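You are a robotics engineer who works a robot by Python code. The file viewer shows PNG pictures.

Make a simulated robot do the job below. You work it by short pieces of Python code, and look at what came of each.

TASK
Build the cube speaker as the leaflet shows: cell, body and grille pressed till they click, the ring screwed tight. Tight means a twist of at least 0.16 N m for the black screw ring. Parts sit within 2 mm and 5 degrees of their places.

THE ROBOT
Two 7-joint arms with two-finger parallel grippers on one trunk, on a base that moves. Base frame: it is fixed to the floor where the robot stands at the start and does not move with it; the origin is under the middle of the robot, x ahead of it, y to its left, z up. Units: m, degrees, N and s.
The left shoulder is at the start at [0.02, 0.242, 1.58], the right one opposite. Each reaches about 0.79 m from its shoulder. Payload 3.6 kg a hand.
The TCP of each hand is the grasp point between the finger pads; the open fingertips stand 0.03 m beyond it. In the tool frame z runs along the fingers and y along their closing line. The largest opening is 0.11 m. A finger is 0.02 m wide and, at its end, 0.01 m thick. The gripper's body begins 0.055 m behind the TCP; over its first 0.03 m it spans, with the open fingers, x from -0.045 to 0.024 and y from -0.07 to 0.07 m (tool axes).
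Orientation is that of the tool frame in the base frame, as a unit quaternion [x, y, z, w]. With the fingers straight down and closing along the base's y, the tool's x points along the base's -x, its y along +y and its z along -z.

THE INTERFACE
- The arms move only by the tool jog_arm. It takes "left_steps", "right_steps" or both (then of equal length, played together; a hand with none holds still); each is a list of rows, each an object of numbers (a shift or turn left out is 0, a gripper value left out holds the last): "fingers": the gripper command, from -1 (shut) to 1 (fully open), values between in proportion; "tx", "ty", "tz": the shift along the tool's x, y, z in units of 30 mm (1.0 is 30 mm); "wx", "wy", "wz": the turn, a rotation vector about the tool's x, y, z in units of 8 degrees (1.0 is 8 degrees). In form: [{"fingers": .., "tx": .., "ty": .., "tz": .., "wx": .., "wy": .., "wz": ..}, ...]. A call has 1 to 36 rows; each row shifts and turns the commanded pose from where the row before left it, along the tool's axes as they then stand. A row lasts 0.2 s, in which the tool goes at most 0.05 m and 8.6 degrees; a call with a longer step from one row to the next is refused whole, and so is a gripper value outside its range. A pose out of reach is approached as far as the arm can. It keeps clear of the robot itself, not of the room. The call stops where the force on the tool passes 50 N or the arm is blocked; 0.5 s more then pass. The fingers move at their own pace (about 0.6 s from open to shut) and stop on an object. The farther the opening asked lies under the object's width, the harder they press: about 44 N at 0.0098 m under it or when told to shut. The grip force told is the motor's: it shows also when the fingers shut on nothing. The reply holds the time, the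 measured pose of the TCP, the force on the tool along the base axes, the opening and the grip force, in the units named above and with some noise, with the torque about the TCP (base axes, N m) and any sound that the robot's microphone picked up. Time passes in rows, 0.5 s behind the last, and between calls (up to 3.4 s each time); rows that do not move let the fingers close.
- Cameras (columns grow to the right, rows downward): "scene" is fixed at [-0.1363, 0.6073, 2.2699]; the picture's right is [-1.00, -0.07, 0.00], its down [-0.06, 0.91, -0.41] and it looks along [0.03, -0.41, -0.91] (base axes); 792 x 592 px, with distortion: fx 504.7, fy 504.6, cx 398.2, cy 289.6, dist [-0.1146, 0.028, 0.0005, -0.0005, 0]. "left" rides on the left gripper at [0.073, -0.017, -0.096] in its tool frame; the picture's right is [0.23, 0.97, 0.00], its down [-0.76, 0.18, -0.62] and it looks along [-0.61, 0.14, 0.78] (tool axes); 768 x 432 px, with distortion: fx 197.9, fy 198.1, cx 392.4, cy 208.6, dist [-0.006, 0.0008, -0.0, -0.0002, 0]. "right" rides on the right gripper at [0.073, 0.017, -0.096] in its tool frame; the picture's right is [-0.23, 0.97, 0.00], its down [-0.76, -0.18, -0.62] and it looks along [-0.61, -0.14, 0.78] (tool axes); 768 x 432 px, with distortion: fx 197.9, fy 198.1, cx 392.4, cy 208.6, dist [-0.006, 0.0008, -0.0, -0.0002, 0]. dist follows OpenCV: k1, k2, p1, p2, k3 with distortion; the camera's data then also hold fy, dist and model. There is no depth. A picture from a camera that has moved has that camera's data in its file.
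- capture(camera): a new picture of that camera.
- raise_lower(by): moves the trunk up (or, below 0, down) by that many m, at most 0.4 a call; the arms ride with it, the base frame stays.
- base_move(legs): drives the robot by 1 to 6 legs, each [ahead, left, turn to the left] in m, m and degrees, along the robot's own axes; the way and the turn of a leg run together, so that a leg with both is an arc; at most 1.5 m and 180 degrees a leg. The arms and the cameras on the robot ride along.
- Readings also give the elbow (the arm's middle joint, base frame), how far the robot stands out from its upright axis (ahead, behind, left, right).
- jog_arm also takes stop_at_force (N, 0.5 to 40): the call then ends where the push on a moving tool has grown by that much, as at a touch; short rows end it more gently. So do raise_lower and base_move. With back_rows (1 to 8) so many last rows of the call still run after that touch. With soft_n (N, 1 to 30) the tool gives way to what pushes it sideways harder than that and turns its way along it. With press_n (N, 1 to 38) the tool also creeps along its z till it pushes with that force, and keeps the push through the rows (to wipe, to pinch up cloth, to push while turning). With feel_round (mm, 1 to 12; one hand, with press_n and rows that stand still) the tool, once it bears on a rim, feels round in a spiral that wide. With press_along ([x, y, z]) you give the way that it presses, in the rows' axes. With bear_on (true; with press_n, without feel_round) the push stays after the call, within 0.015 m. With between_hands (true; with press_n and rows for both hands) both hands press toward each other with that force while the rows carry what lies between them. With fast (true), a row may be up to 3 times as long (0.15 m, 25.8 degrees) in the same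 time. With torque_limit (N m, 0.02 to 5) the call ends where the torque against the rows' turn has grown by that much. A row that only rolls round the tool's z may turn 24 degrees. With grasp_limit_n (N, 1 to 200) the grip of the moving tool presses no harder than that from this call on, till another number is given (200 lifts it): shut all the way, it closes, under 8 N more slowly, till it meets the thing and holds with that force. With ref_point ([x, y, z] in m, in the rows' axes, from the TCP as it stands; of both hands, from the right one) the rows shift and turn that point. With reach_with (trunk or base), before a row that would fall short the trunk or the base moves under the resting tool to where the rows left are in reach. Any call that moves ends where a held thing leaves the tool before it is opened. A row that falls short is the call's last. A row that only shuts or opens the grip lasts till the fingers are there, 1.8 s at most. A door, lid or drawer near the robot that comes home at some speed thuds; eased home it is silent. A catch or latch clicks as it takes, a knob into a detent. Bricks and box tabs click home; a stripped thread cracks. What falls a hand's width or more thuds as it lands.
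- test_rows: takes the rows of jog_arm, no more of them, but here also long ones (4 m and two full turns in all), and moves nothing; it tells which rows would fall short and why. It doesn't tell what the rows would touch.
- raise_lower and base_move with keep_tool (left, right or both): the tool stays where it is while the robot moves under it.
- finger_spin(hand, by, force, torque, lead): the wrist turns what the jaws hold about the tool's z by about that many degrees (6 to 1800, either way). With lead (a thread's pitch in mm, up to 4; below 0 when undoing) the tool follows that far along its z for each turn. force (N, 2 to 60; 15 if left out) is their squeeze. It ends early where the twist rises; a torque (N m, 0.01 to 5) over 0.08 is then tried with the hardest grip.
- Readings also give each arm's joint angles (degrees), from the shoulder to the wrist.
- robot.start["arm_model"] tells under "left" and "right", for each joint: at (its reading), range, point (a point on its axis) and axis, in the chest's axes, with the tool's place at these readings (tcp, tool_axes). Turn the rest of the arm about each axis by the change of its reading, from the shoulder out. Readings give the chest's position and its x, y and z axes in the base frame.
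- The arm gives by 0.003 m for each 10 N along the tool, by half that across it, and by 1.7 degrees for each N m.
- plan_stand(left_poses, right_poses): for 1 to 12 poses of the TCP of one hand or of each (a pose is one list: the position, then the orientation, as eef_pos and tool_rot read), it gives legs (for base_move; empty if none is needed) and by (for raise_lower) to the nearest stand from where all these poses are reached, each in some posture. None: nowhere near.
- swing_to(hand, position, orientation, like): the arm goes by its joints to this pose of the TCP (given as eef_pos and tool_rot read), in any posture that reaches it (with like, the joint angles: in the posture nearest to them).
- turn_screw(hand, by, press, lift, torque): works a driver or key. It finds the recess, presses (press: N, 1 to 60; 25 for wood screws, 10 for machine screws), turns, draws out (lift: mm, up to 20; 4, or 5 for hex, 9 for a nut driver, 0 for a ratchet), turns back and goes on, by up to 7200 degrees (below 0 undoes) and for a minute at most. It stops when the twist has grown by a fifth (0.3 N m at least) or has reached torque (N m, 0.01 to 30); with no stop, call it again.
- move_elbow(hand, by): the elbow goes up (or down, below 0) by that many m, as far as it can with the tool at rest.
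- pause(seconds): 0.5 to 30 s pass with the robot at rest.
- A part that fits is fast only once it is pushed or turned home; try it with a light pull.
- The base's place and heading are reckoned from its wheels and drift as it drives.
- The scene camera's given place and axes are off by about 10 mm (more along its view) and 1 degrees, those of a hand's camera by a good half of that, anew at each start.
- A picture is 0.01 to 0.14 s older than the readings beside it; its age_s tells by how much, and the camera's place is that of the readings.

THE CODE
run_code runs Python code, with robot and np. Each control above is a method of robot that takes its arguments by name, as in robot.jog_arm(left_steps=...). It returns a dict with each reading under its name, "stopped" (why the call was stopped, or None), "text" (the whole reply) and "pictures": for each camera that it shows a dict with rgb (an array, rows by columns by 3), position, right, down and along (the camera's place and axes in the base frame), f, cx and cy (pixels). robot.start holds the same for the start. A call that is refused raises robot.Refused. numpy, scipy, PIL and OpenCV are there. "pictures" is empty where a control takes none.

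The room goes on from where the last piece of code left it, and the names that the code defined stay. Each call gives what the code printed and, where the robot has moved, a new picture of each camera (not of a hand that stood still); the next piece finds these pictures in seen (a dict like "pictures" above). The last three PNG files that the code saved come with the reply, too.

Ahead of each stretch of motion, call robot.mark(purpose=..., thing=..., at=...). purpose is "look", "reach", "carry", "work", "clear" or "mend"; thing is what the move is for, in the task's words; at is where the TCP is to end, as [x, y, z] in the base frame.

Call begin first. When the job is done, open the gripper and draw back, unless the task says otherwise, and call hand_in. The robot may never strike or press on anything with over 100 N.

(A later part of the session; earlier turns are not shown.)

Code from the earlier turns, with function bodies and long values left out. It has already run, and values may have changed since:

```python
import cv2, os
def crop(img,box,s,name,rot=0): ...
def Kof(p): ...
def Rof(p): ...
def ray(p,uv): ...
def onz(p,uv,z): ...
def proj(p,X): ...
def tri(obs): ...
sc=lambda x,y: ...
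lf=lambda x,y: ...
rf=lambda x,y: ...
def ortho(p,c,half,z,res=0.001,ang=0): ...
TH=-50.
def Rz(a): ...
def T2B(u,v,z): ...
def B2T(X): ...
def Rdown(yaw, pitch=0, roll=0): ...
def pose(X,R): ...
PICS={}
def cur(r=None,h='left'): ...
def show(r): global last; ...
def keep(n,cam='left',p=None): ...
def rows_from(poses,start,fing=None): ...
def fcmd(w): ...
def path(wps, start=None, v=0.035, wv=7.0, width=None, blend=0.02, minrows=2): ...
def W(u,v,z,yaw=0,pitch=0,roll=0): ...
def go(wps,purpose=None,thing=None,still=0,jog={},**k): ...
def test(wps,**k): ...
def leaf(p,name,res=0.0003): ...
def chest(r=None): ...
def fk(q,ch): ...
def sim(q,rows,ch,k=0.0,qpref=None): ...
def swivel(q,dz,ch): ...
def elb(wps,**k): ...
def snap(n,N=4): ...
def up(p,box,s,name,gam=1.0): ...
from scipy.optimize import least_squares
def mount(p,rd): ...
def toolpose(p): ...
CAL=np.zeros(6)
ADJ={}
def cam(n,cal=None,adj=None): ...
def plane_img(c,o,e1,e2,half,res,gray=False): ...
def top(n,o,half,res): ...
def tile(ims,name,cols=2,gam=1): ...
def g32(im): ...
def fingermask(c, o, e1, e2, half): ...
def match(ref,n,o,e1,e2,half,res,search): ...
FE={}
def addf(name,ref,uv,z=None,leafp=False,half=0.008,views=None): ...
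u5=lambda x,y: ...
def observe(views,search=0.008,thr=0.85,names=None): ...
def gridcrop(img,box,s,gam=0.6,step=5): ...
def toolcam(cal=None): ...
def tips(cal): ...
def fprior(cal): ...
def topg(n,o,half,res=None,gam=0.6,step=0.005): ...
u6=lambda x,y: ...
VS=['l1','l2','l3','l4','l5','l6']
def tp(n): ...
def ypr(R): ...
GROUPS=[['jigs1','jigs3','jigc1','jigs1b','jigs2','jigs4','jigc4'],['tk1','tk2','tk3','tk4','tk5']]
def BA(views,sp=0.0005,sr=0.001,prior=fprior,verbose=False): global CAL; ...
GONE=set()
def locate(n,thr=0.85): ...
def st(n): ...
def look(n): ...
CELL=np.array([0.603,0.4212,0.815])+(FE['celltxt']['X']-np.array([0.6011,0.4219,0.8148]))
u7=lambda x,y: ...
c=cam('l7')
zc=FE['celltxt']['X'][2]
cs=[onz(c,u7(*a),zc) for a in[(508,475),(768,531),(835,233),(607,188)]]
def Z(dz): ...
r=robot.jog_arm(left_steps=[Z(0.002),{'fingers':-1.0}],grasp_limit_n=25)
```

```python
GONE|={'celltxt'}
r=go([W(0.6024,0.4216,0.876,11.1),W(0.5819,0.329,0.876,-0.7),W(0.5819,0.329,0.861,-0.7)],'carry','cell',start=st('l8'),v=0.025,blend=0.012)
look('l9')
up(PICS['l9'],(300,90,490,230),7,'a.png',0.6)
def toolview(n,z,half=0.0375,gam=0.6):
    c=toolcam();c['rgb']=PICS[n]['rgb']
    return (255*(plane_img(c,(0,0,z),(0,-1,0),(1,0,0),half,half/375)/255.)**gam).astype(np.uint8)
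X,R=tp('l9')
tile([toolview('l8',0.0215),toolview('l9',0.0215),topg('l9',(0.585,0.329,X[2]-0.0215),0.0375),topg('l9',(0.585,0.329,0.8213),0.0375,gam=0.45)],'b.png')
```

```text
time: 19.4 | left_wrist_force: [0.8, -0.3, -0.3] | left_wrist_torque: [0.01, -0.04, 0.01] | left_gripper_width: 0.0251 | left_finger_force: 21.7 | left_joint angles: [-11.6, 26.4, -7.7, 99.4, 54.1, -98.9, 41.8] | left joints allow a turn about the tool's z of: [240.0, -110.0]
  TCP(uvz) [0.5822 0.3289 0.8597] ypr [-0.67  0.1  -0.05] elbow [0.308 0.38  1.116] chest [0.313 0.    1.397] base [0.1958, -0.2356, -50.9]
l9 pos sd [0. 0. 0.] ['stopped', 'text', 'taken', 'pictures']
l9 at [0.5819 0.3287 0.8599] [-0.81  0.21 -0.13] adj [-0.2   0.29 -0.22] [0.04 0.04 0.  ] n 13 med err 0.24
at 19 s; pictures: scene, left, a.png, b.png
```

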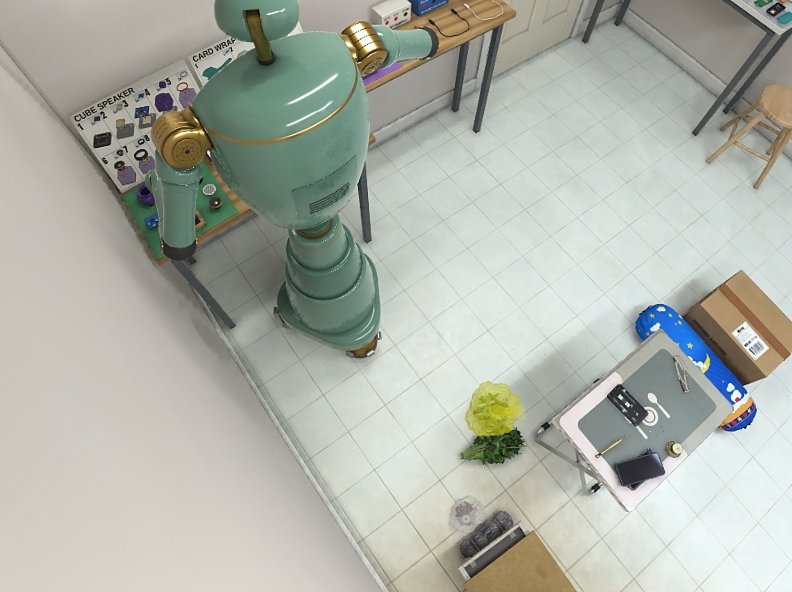

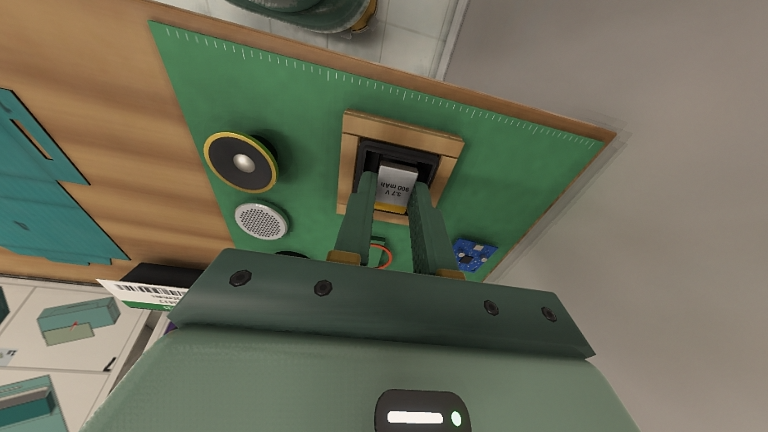

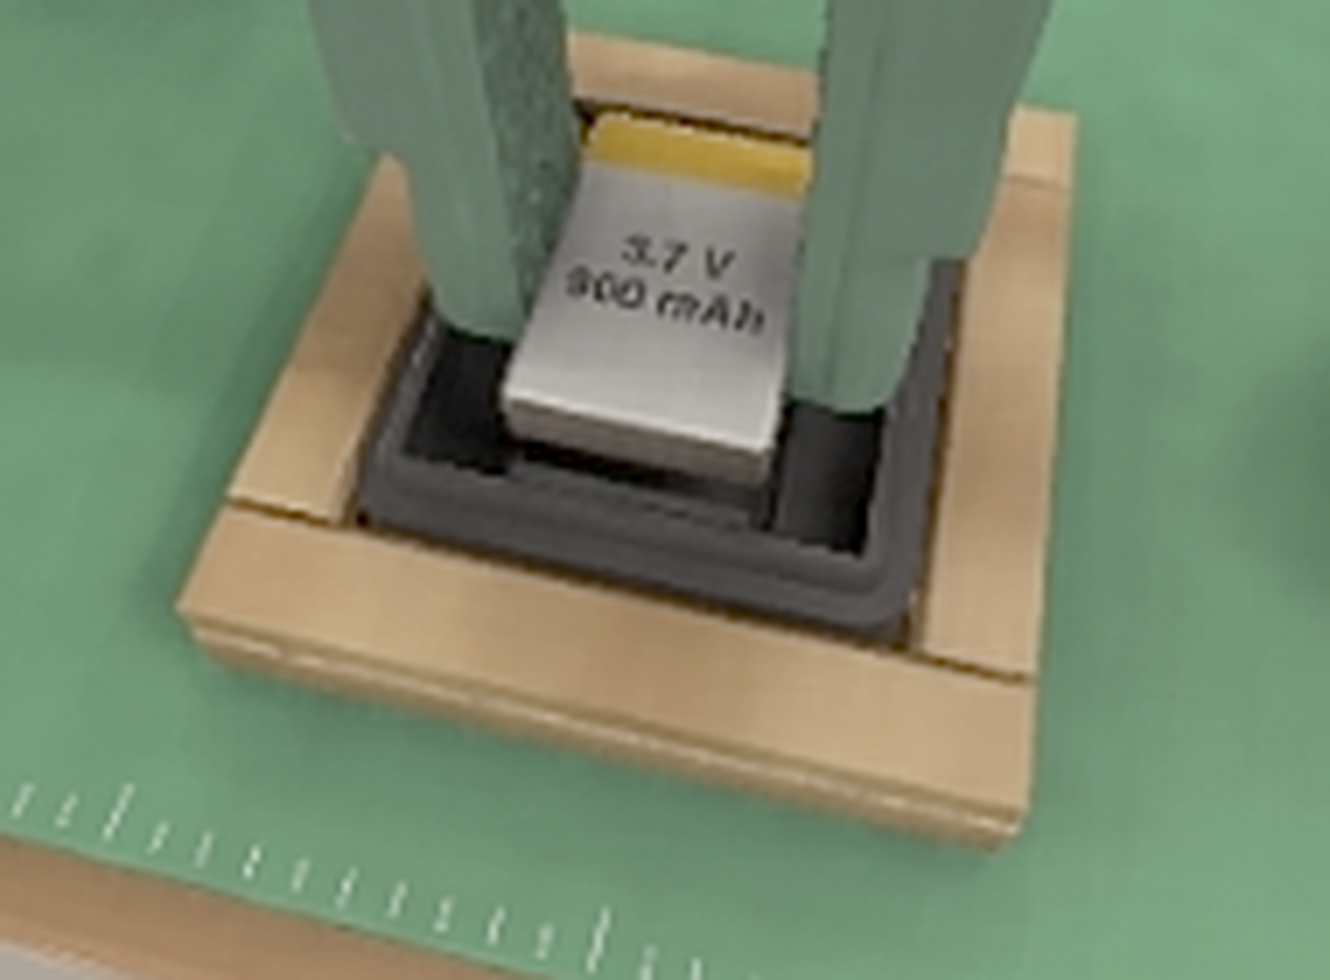

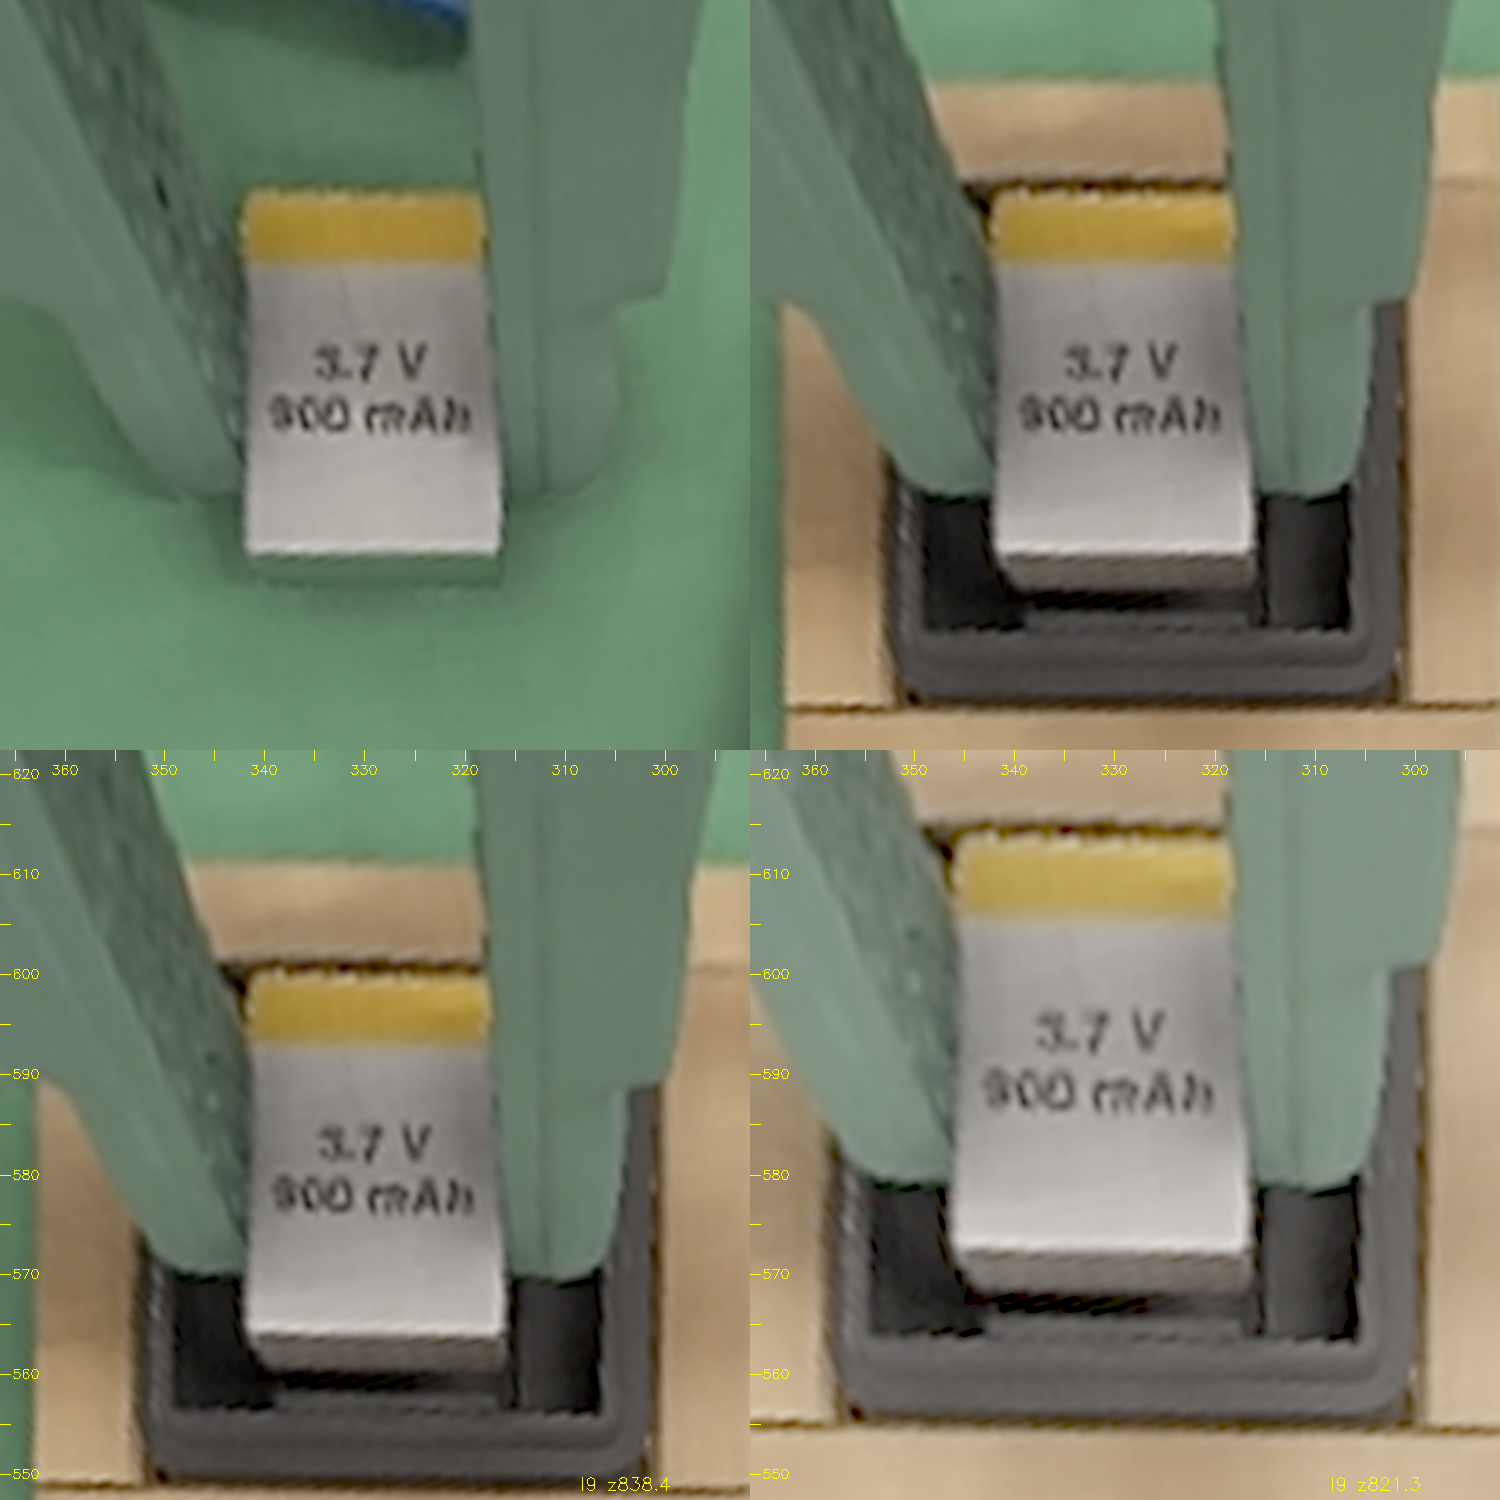

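```python
r=go([W(0.5821,0.3289,0.855,-0.7),W(0.5821,0.3289,0.846,-0.7)],'carry','cell',start=st('l9'),v=0.0025,blend=0.001,jog=dict(stop_at_force=4))
look('l10')
up(PICS['l10'],(300,90,490,230),7,'a.png',0.6)
```

```text
time: 21.2 | left_wrist_force: [0.0, -0.2, 0.0] | left_wrist_torque: [-0.02, -0.01, 0.01] | left_gripper_width: 0.0251 | left_finger_force: 21.0 | left_joint angles: [-11.2, 26.1, -8.4, 97.4, 52.3, -96.4, 40.6] | left joints allow a turn about the tool's z of: [240.0, -110.0] | stopped in row 7 (left hand): the force on the tool changed by as much as was asked; the commanded pose now lies on the row's line, as far along as the tool got
  TCP(uvz) [0.5823 0.3287 0.8501] ypr [-0.67 -0.21  0.35] elbow [0.306 0.377 1.116] chest [ 0.313 -0.     1.397] base [0.1958, -0.2356, -50.9]
l10 pos sd [0. 0. 0.] ['stopped', 'text', 'taken', 'pictures']
l10 at [0.5829 0.3292 0.8505] [-0.79 -0.06  0.21] adj [ 1.47 -0.09 -0.82] [ 0.01 -0.   -0.01] n 14 med err 0.23
at 21 s; pictures: scene, left, a.png
```

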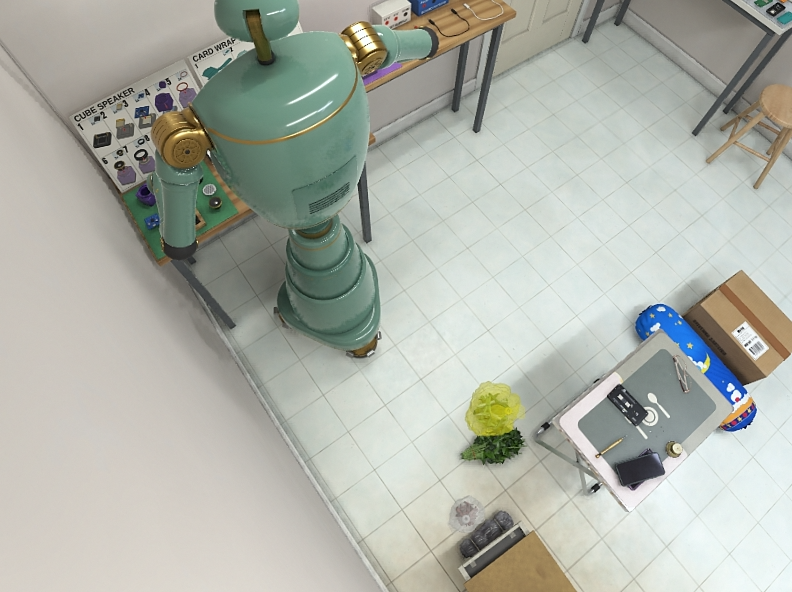

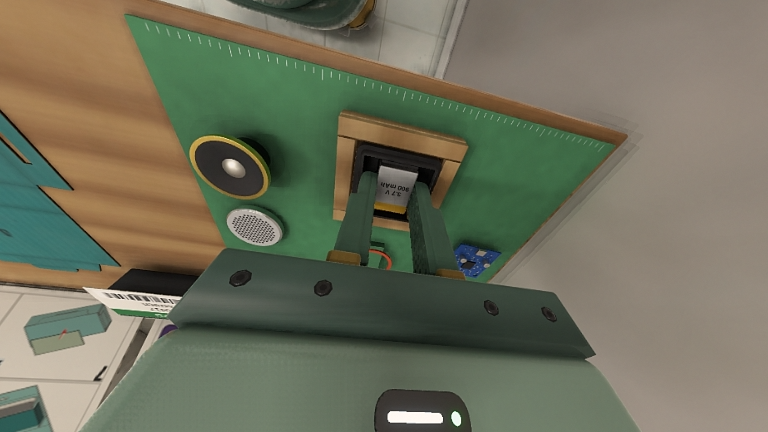

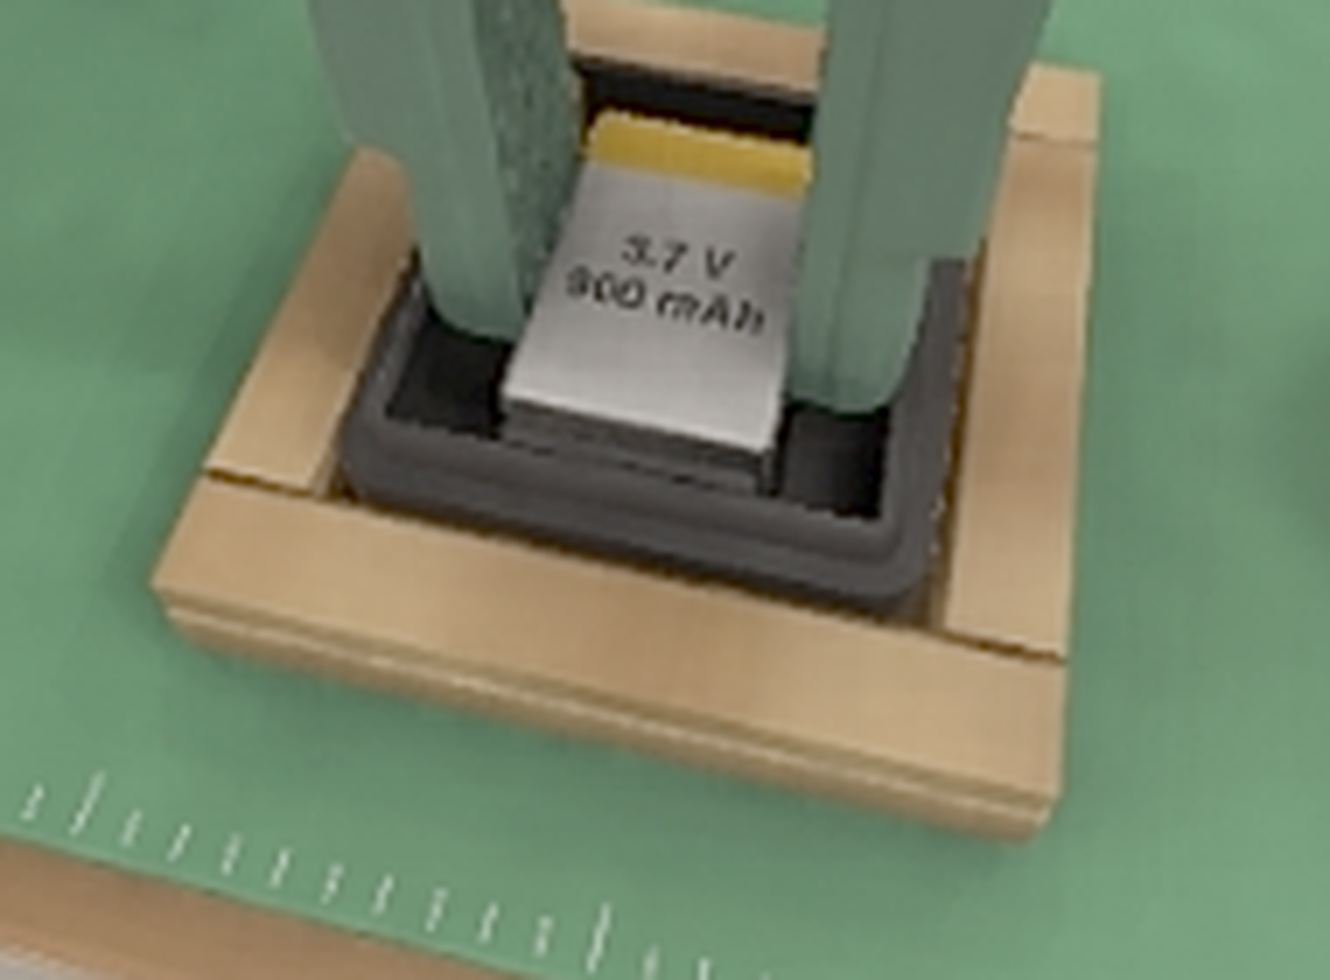

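```python
robot.mark(purpose='work',thing='cell',at=list(map(float,T2B(0.5824,0.329,0.849))))
r=robot.jog_arm(left_steps=[{'tx':0.0005/0.03}]+[{'tx':0.0}]*7,press_n=14);show(r)
look('l11')
up(PICS['l11'],(300,90,490,230),7,'a.png',0.6)
```

```text
time: 23.1 | left_wrist_force: [-1.0, 1.7, 14.8] | left_mean force: [-1.23, 0.79, 13.98] | left_wrist_torque: [0.02, 0.12, 0.02] | left_gripper_width: 0.0251 | left_finger_force: 21.9 | left_joint angles: [-11.0, 26.0, -8.5, 96.7, 52.2, -95.8, 40.1] | left joints allow a turn about the tool's z of: [240.0, -110.0]
  TCP(uvz) [0.5827 0.3289 0.8487] ypr [-0.67 -0.37  0.3 ] elbow [0.308 0.373 1.114] chest [ 0.312 -0.001  1.397] base [0.1958, -0.2356, -50.9]
l11 pos sd [0. 0. 0.] ['stopped', 'text', 'taken', 'pictures']
l11 at [0.5831 0.3291 0.8488] [-0.82 -0.17  0.17] adj [ 0.37  0.34 -0.37] [ 0.01  0.01 -0.03] n 13 med err 0.21
at 23 s; pictures: scene, a.png
```

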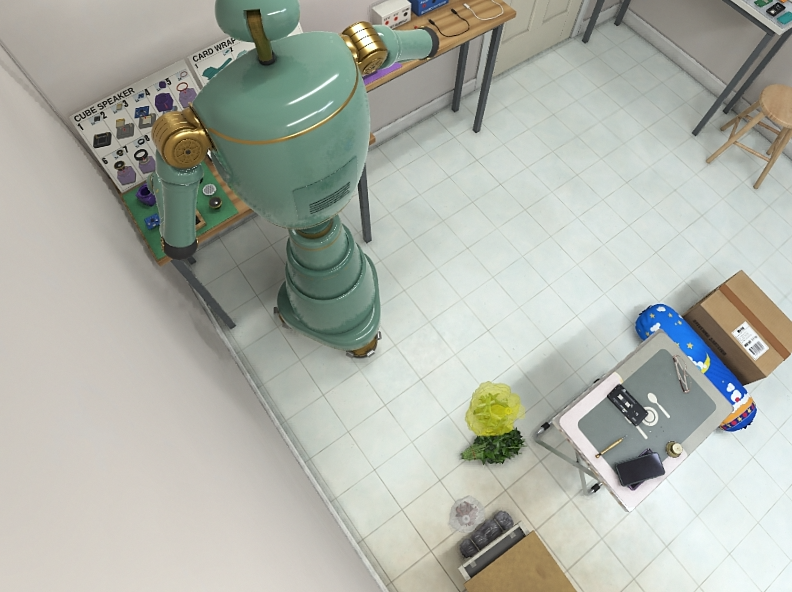

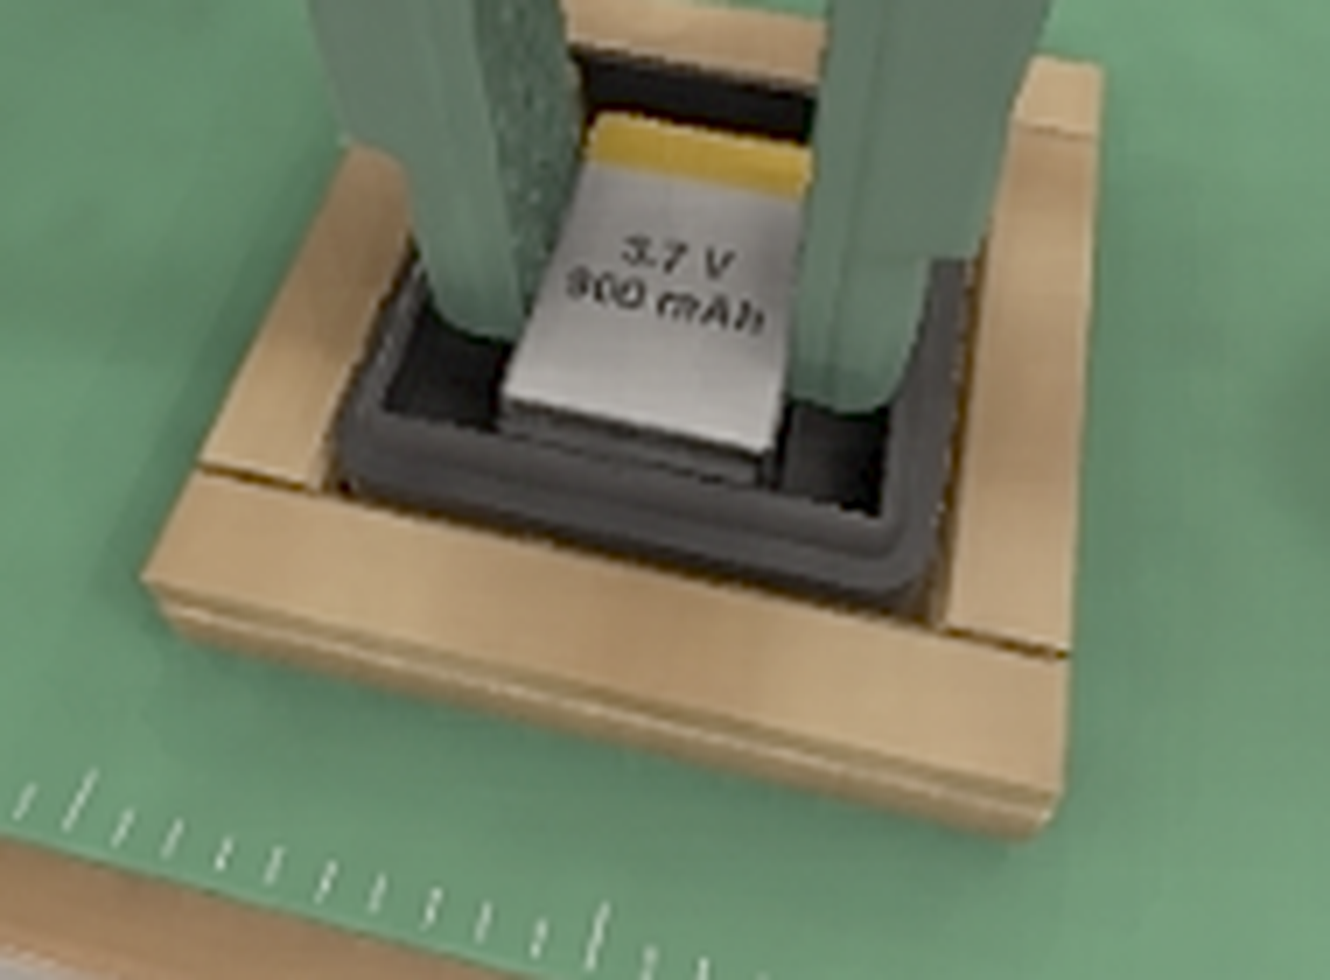

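```python
print(r['text']);print([k for k in r.keys()])
X,R=tp('l11')
tile([topg('l11',(0.585,0.329,X[2]-0.0215),0.0375,gam=0.45),topg('l5',(0.585,0.329,X[2]-0.0215),0.0375,gam=0.45)],'b.png')
```

```text
time: 23.1
left_eef_pos: [0.6265, -0.235, 0.8487]
left_tool_rot: [0.428, 0.904, 0.001, 0.004]
left_wrist_force: [-1.0, 1.7, 14.8]
left_mean force: [-1.23, 0.79, 13.98]
left_wrist_torque: [0.02, 0.12, 0.02]
left_gripper_width: 0.0251
left_finger_force: 21.9
left_joint angles: [-11.0, 26.0, -8.5, 96.7, 52.2, -95.8, 40.1]
left_elbow: [0.4839, 0.0039, 1.1143]
right_eef_pos: [0.1424, -0.6411, 0.943]
right_tool_rot: [0.431, 0.902, 0.0, 0.0]
right_wrist_force: [-0.7, 0.3, 0.8]
right_mean force: [-0.05, -0.18, 0.08]
right_wrist_torque: [0.0, 0.03, 0.02]
right_gripper_width: 0.11
right_finger_force: 0.0
right_joint angles: [22.9, 60.4, -62.1, 115.4, 72.6, -86.7, 78.6]
right_elbow: [-0.1265, -0.6312, 1.236]
left joints allow a turn about the tool's z of: [240.0, -110.0]
trunk travel left (down, up): [-0.51, 0.253]
robot x, y, heading: [0.1958, -0.2356, -50.9]
stands out: [0.338, 0.326, 0.441, 0.575]
chest position: [0.2001, -0.24, 1.397]
chest axes: [[0.6285, -0.7774, -0.0243], [0.7776, 0.6287, 0.0007], [0.0147, -0.0193, 0.9997]]
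['stopped', 'text', 'time', 'left_eef_pos', 'left_tool_rot', 'left_wrist_force', 'left_mean force', 'left_wrist_torque', 'left_gripper_width', 'left_finger_force', 'left_joint angles', 'left_elbow', 'right_eef_pos', 'right_tool_rot', 'right_wrist_force', 'right_mean force', 'right_wrist_torque', 'right_gripper_width', 'right_finger_force', 'right_joint angles', 'right_elbow', "left joints allow a turn about the tool's z of", 'trunk travel left (down, up)', 'robot x, y, heading', 'stands out', 'chest position', 'chest axes', 'pictures']
at 23 s; pictures: b.png
```

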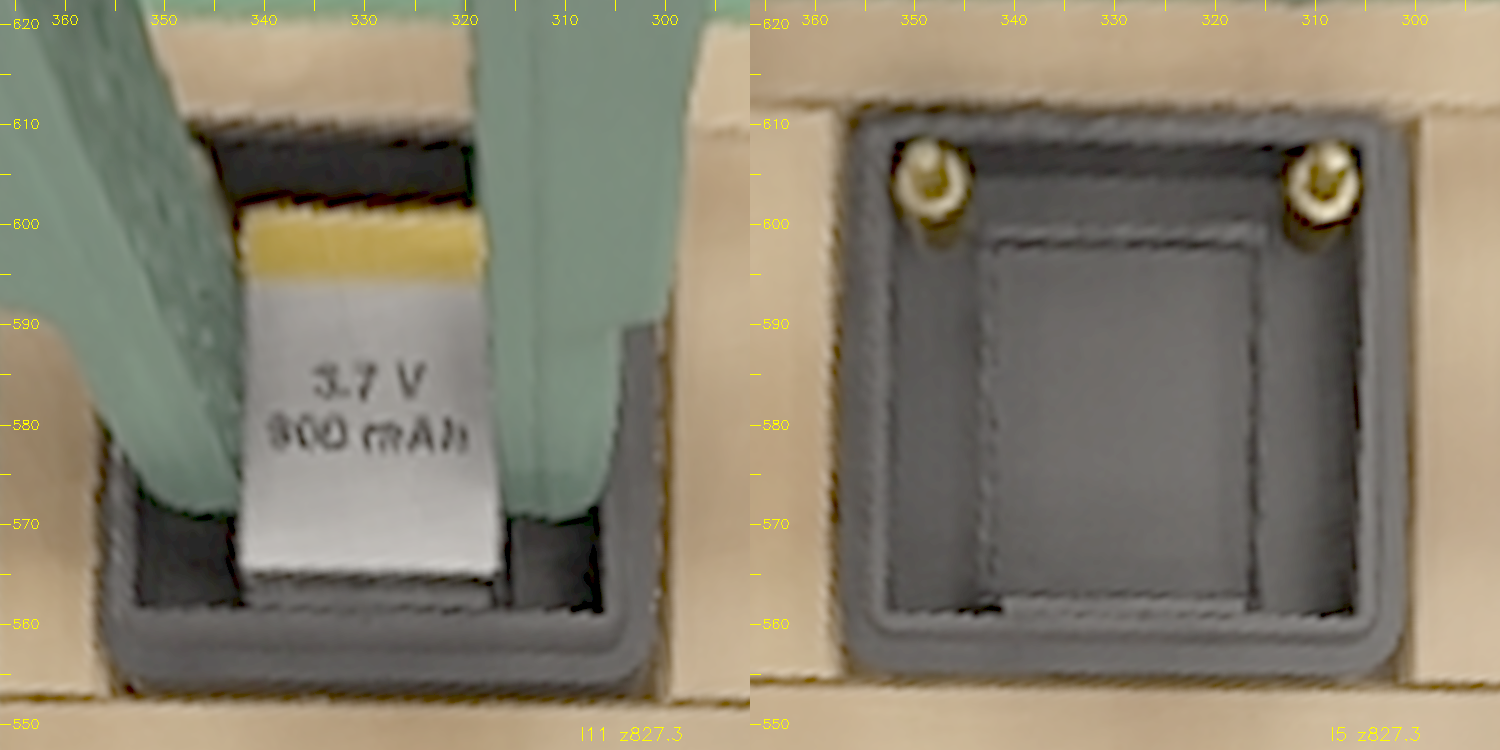

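```python
robot.mark(purpose='work',thing='cell',at=list(map(float,T2B(0.5826,0.329,0.848))))
r=robot.jog_arm(left_steps=[{'tx':0.0,'fingers':-1.0}]+[{'tx':0.0}]*7,press_n=26,grasp_limit_n=40);show(r)
look('l12')
up(PICS['l12'],(300,90,490,230),7,'a.png',0.6)
```

```text
time: 24.9 | left_wrist_force: [-2.6, 2.9, 25.7] | left_mean force: [-2.62, 2.42, 24.47] | left_wrist_torque: [0.09, 0.18, 0.01] | left_gripper_width: 0.0248 | left_finger_force: 43.3 | left_joint angles: [-10.9, 26.1, -8.5, 96.5, 52.2, -95.6, 39.9] | left joints allow a turn about the tool's z of: [240.0, -110.0]
  TCP(uvz) [0.5827 0.3289 0.8486] ypr [-0.67 -0.31  0.15] elbow [0.308 0.373 1.114] chest [ 0.311 -0.001  1.397] base [0.1958, -0.2356, -50.9]
l12 pos sd [0. 0. 0.] ['stopped', 'text', 'taken', 'pictures']
l12 at [0.5831 0.3291 0.8487] [-0.85 -0.23  0.15] adj [ 0.43  0.31 -0.39] [-0.    0.01 -0.02] n 14 med err 0.21
at 25 s; pictures: scene, a.png
```

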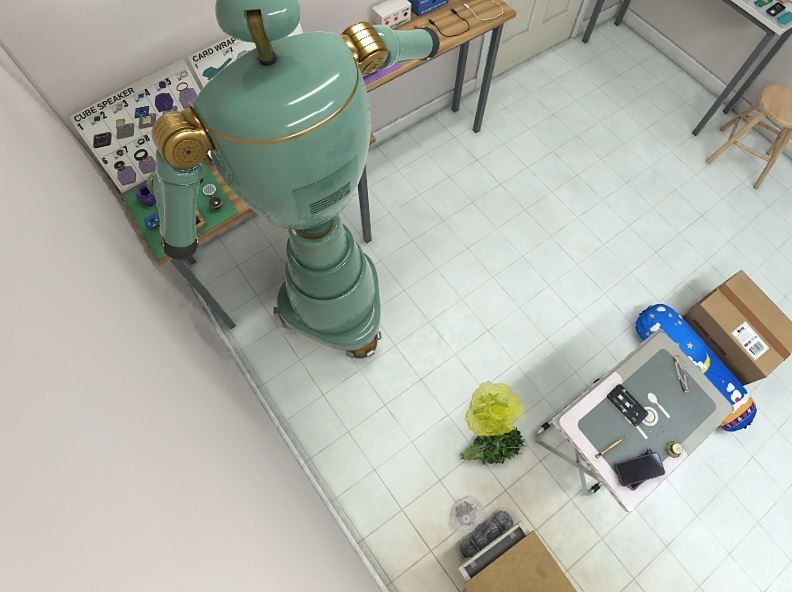

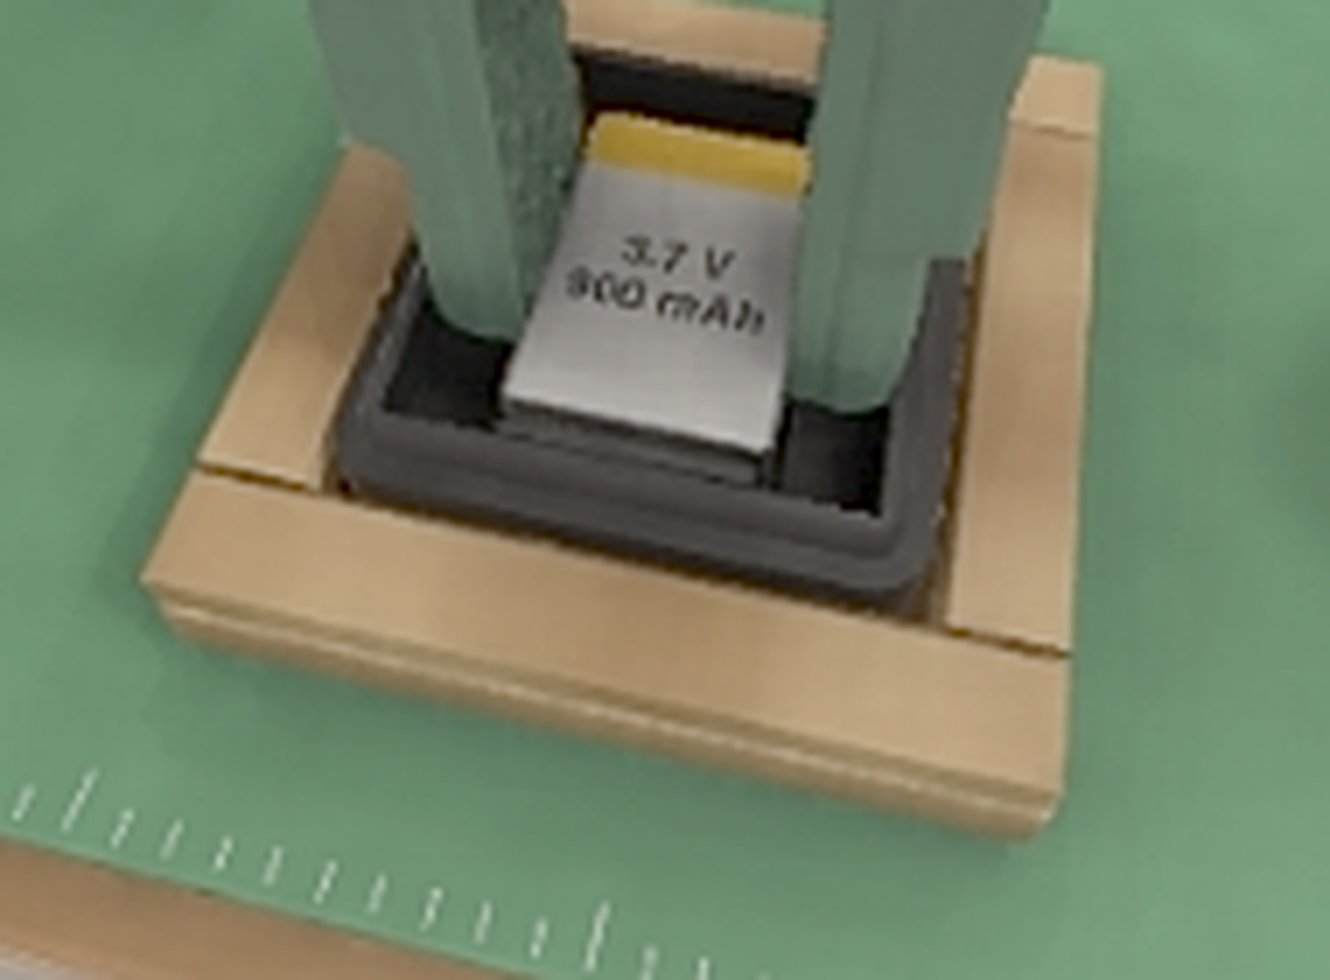

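```python
def faceview(n,x,half=0.03):
    c=toolcam();c['rgb']=PICS[n]['rgb']
    im=(255*(plane_img(c,(x,0,0.01),(0,-1,0),(0,0,1),half,half/375)/255.)**0.5).astype(np.uint8).copy()
    res=half/375
    for y in range(-25,26,5):
        X=int(374.5-y*1e-3/res);cv2.line(im,(X,0),(X,12),(255,255,0),1);cv2.putText(im,str(y),(X-8,26),0,0.45,(255,255,0),1)
    for z in range(-15,40,5):
        Y=int(374.5+(z-10)*1e-3/res);cv2.line(im,(0,Y),(12,Y),(255,255,0),1);cv2.putText(im,str(z),(14,Y+4),0,0.45,(255,255,0),1)
    return im
tile([faceview('l9',0.0093),faceview('l12',0.0093),topg('l12',(0.575,0.329,0.8275),0.03,gam=0.45),topg('l7',(0.575,0.329,0.8275),0.03,gam=0.45)],'b.png')
```

```text
at 25 s; pictures: b.png
```

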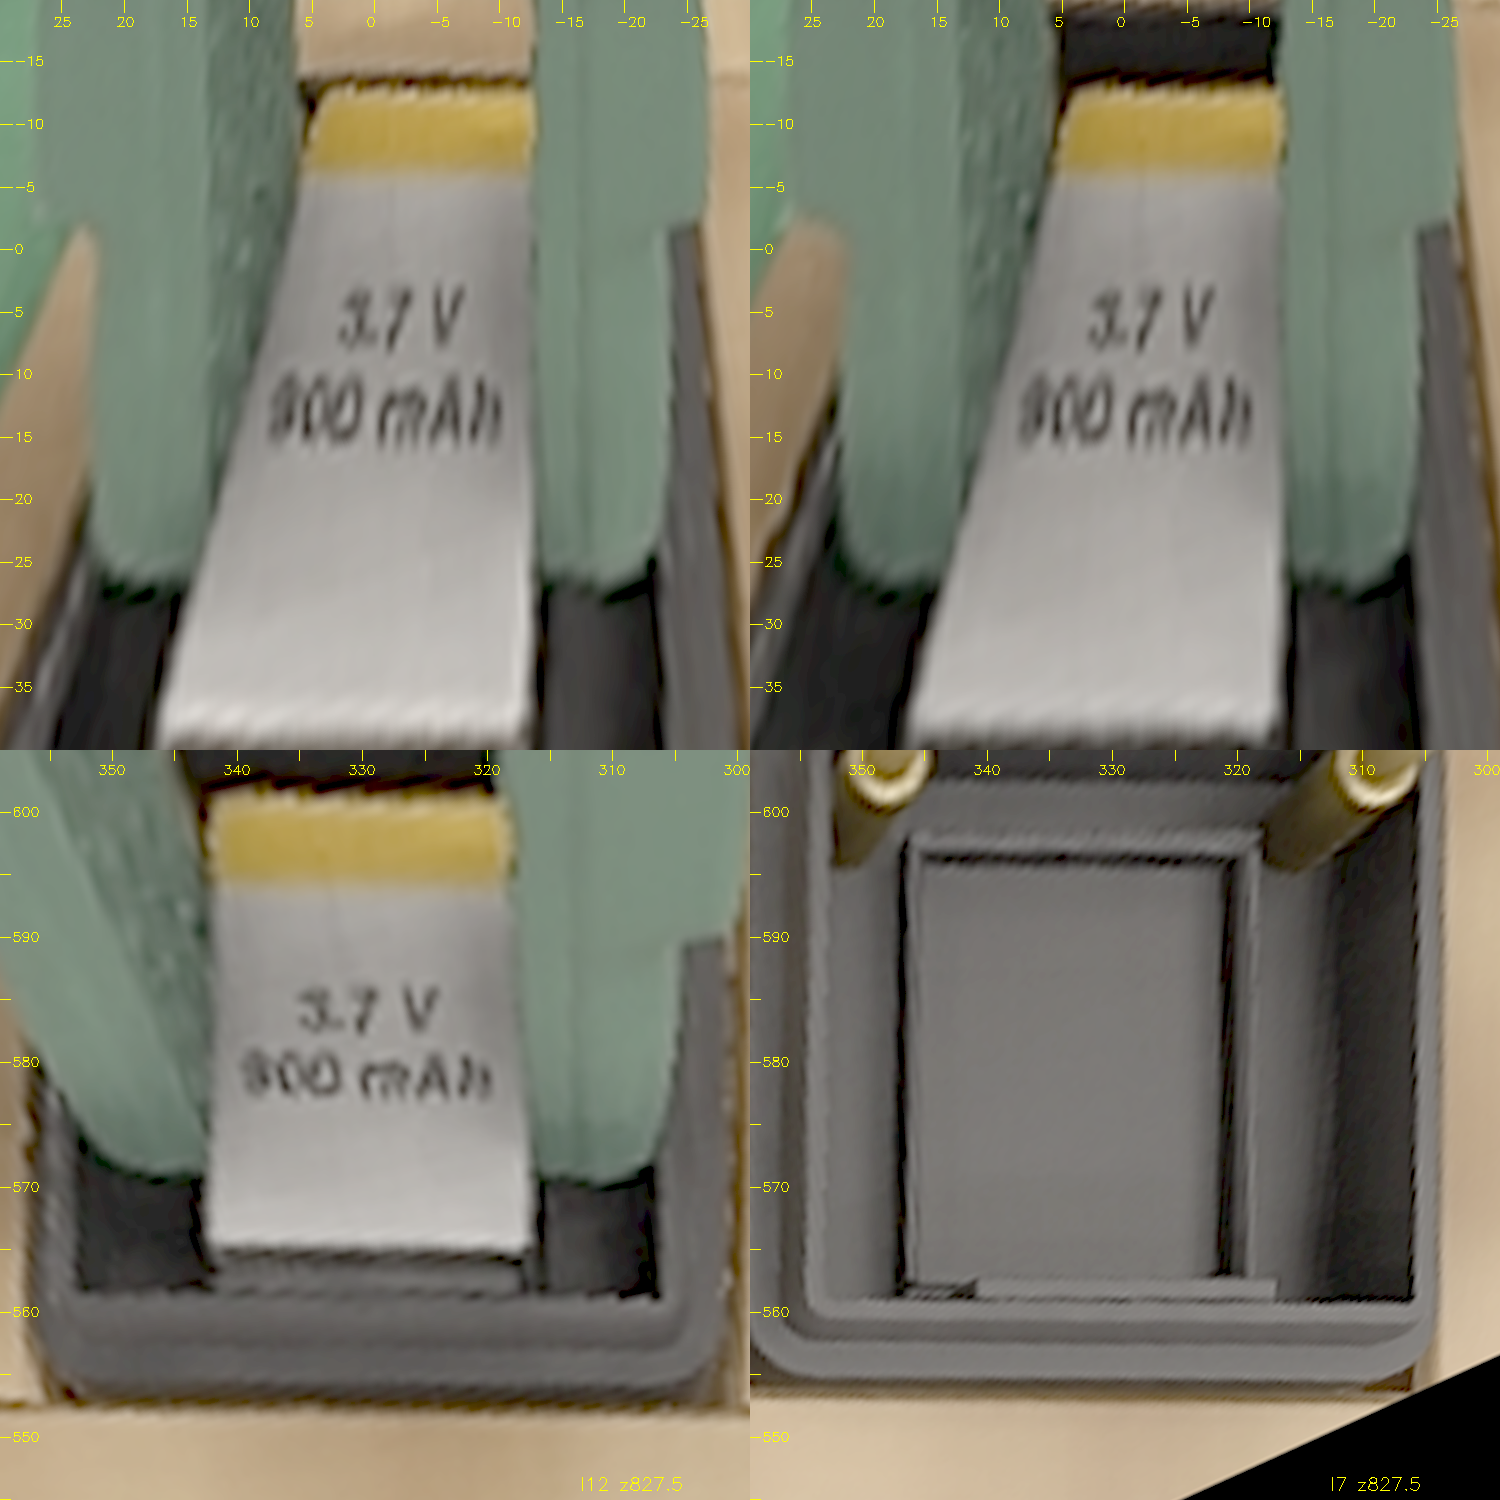

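```python
robot.mark(purpose='work',thing='cell',at=list(map(float,T2B(0.583,0.329,0.8515))))
r=robot.jog_arm(left_steps=[Z(-0.0015),Z(-0.0015)],grasp_limit_n=20);show(r)
look('l13')
X,R=tp('l13')
tile([topg('l12',(0.585,0.329,0.8275),0.0375,gam=0.45),topg('l13',(0.585,0.329,0.8275),0.0375,gam=0.45)],'b.png')
```

```text
time: 25.4 | left_wrist_force: [-1.4, 1.9, 20.1] | left_wrist_torque: [0.08, 0.11, 0.02] | left_gripper_width: 0.0249 | left_finger_force: 23.0 | left_joint angles: [-10.9, 26.1, -8.6, 96.6, 52.2, -95.6, 39.9] | left joints allow a turn about the tool's z of: [240.0, -110.0]
  TCP(uvz) [0.5827 0.3289 0.8487] ypr [-0.67 -0.41  0.2 ] elbow [0.308 0.373 1.114] chest [ 0.311 -0.001  1.397] base [0.1958, -0.2356, -50.9]
l13 pos sd [0. 0. 0.] ['stopped', 'text', 'taken', 'pictures']
l13 at [0.5831 0.3292 0.8487] [-0.9  -0.26  0.21] adj [ 1.89 -0.33  0.82] [ 0.02  0.02 -0.04] n 13 med err 0.25
at 25 s; pictures: scene, b.png
```

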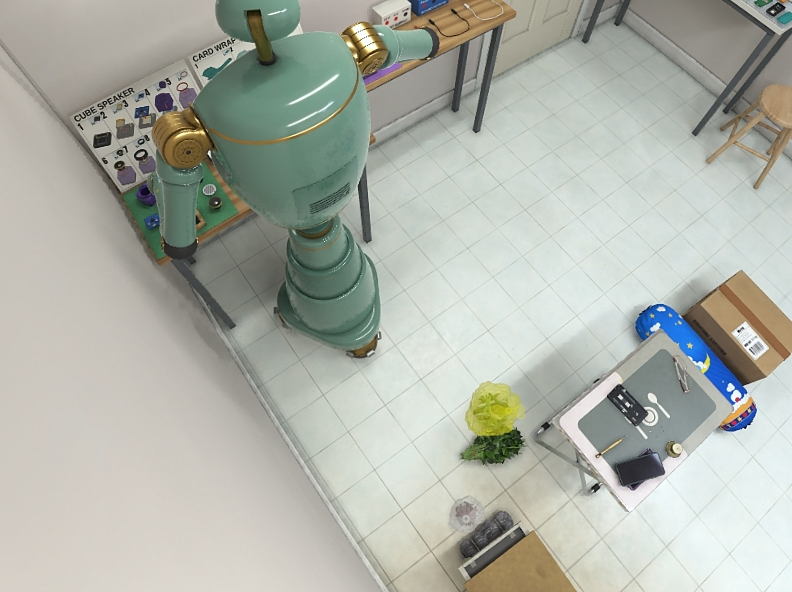

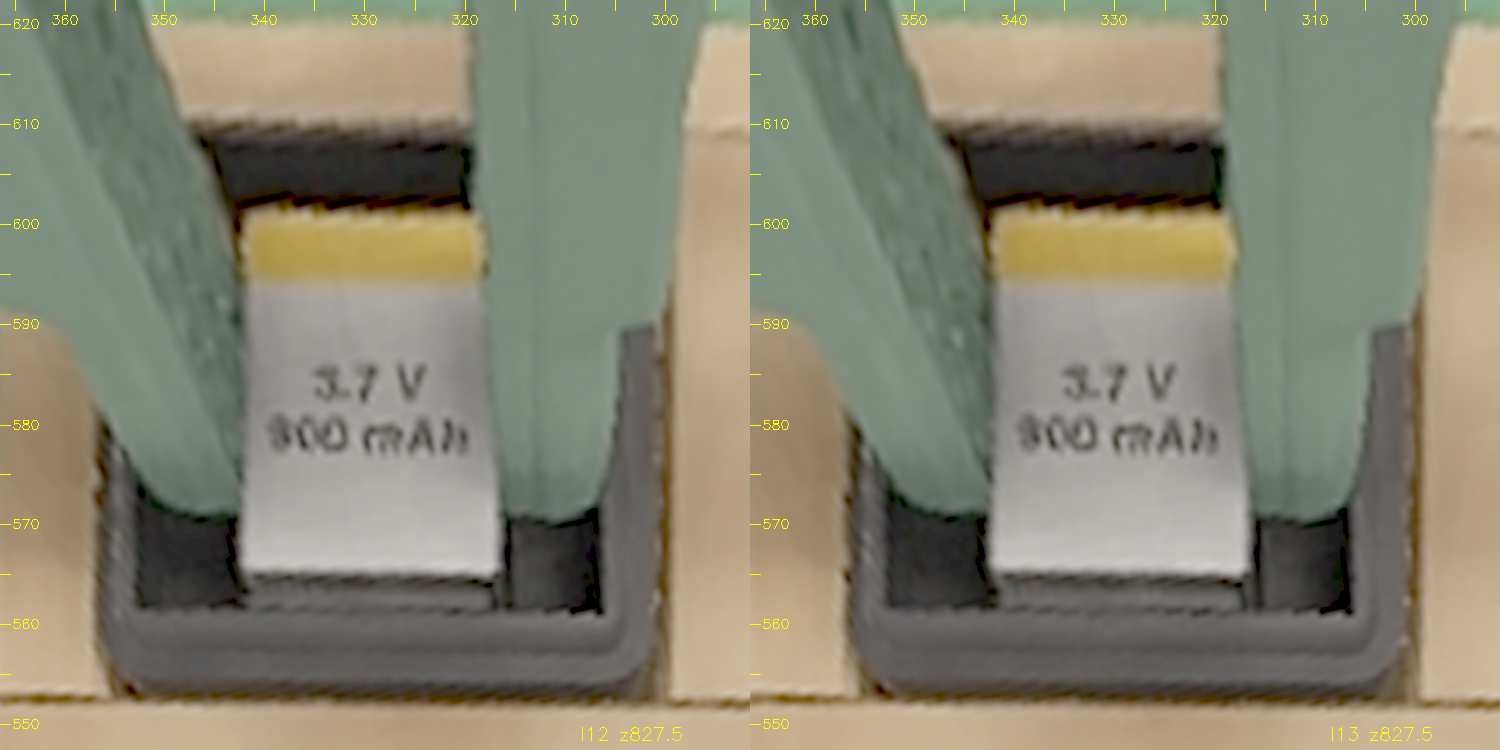

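```python
r=robot.jog_arm(left_steps=[Z(-0.003),Z(-0.003),Z(-0.003)]);show(r)
look('l14')
X,R=tp('l14')
tile([topg('l12',(0.585,0.329,0.8275),0.0375,gam=0.45),topg('l14',(0.585,0.329,0.8275),0.0375,gam=0.45)],'b.png')
```

```text
time: 26.3 | left_wrist_force: [-0.5, -1.0, -0.8] | left_wrist_torque: [-0.04, 0.03, 0.03] | left_gripper_width: 0.0253 | left_finger_force: 23.2 | left_joint angles: [-11.4, 26.2, -8.4, 97.5, 52.5, -96.0, 40.4] | left joints allow a turn about the tool's z of: [240.0, -110.0]
  TCP(uvz) [0.5825 0.3283 0.8506] ypr [-0.67 -0.36  0.04] elbow [0.304 0.376 1.113] chest [ 0.313 -0.001  1.395] base [0.1958, -0.2357, -51.0]
l14 pos sd [0. 0. 0.] ['stopped', 'text', 'taken', 'pictures']
l14 at [0.5824 0.3293 0.8503] [-0.83 -0.26  0.09] adj [ 0.46 -0.02 -0.03] [-0.    0.   -0.09] n 13 med err 0.17
at 26 s; pictures: scene, b.png
```

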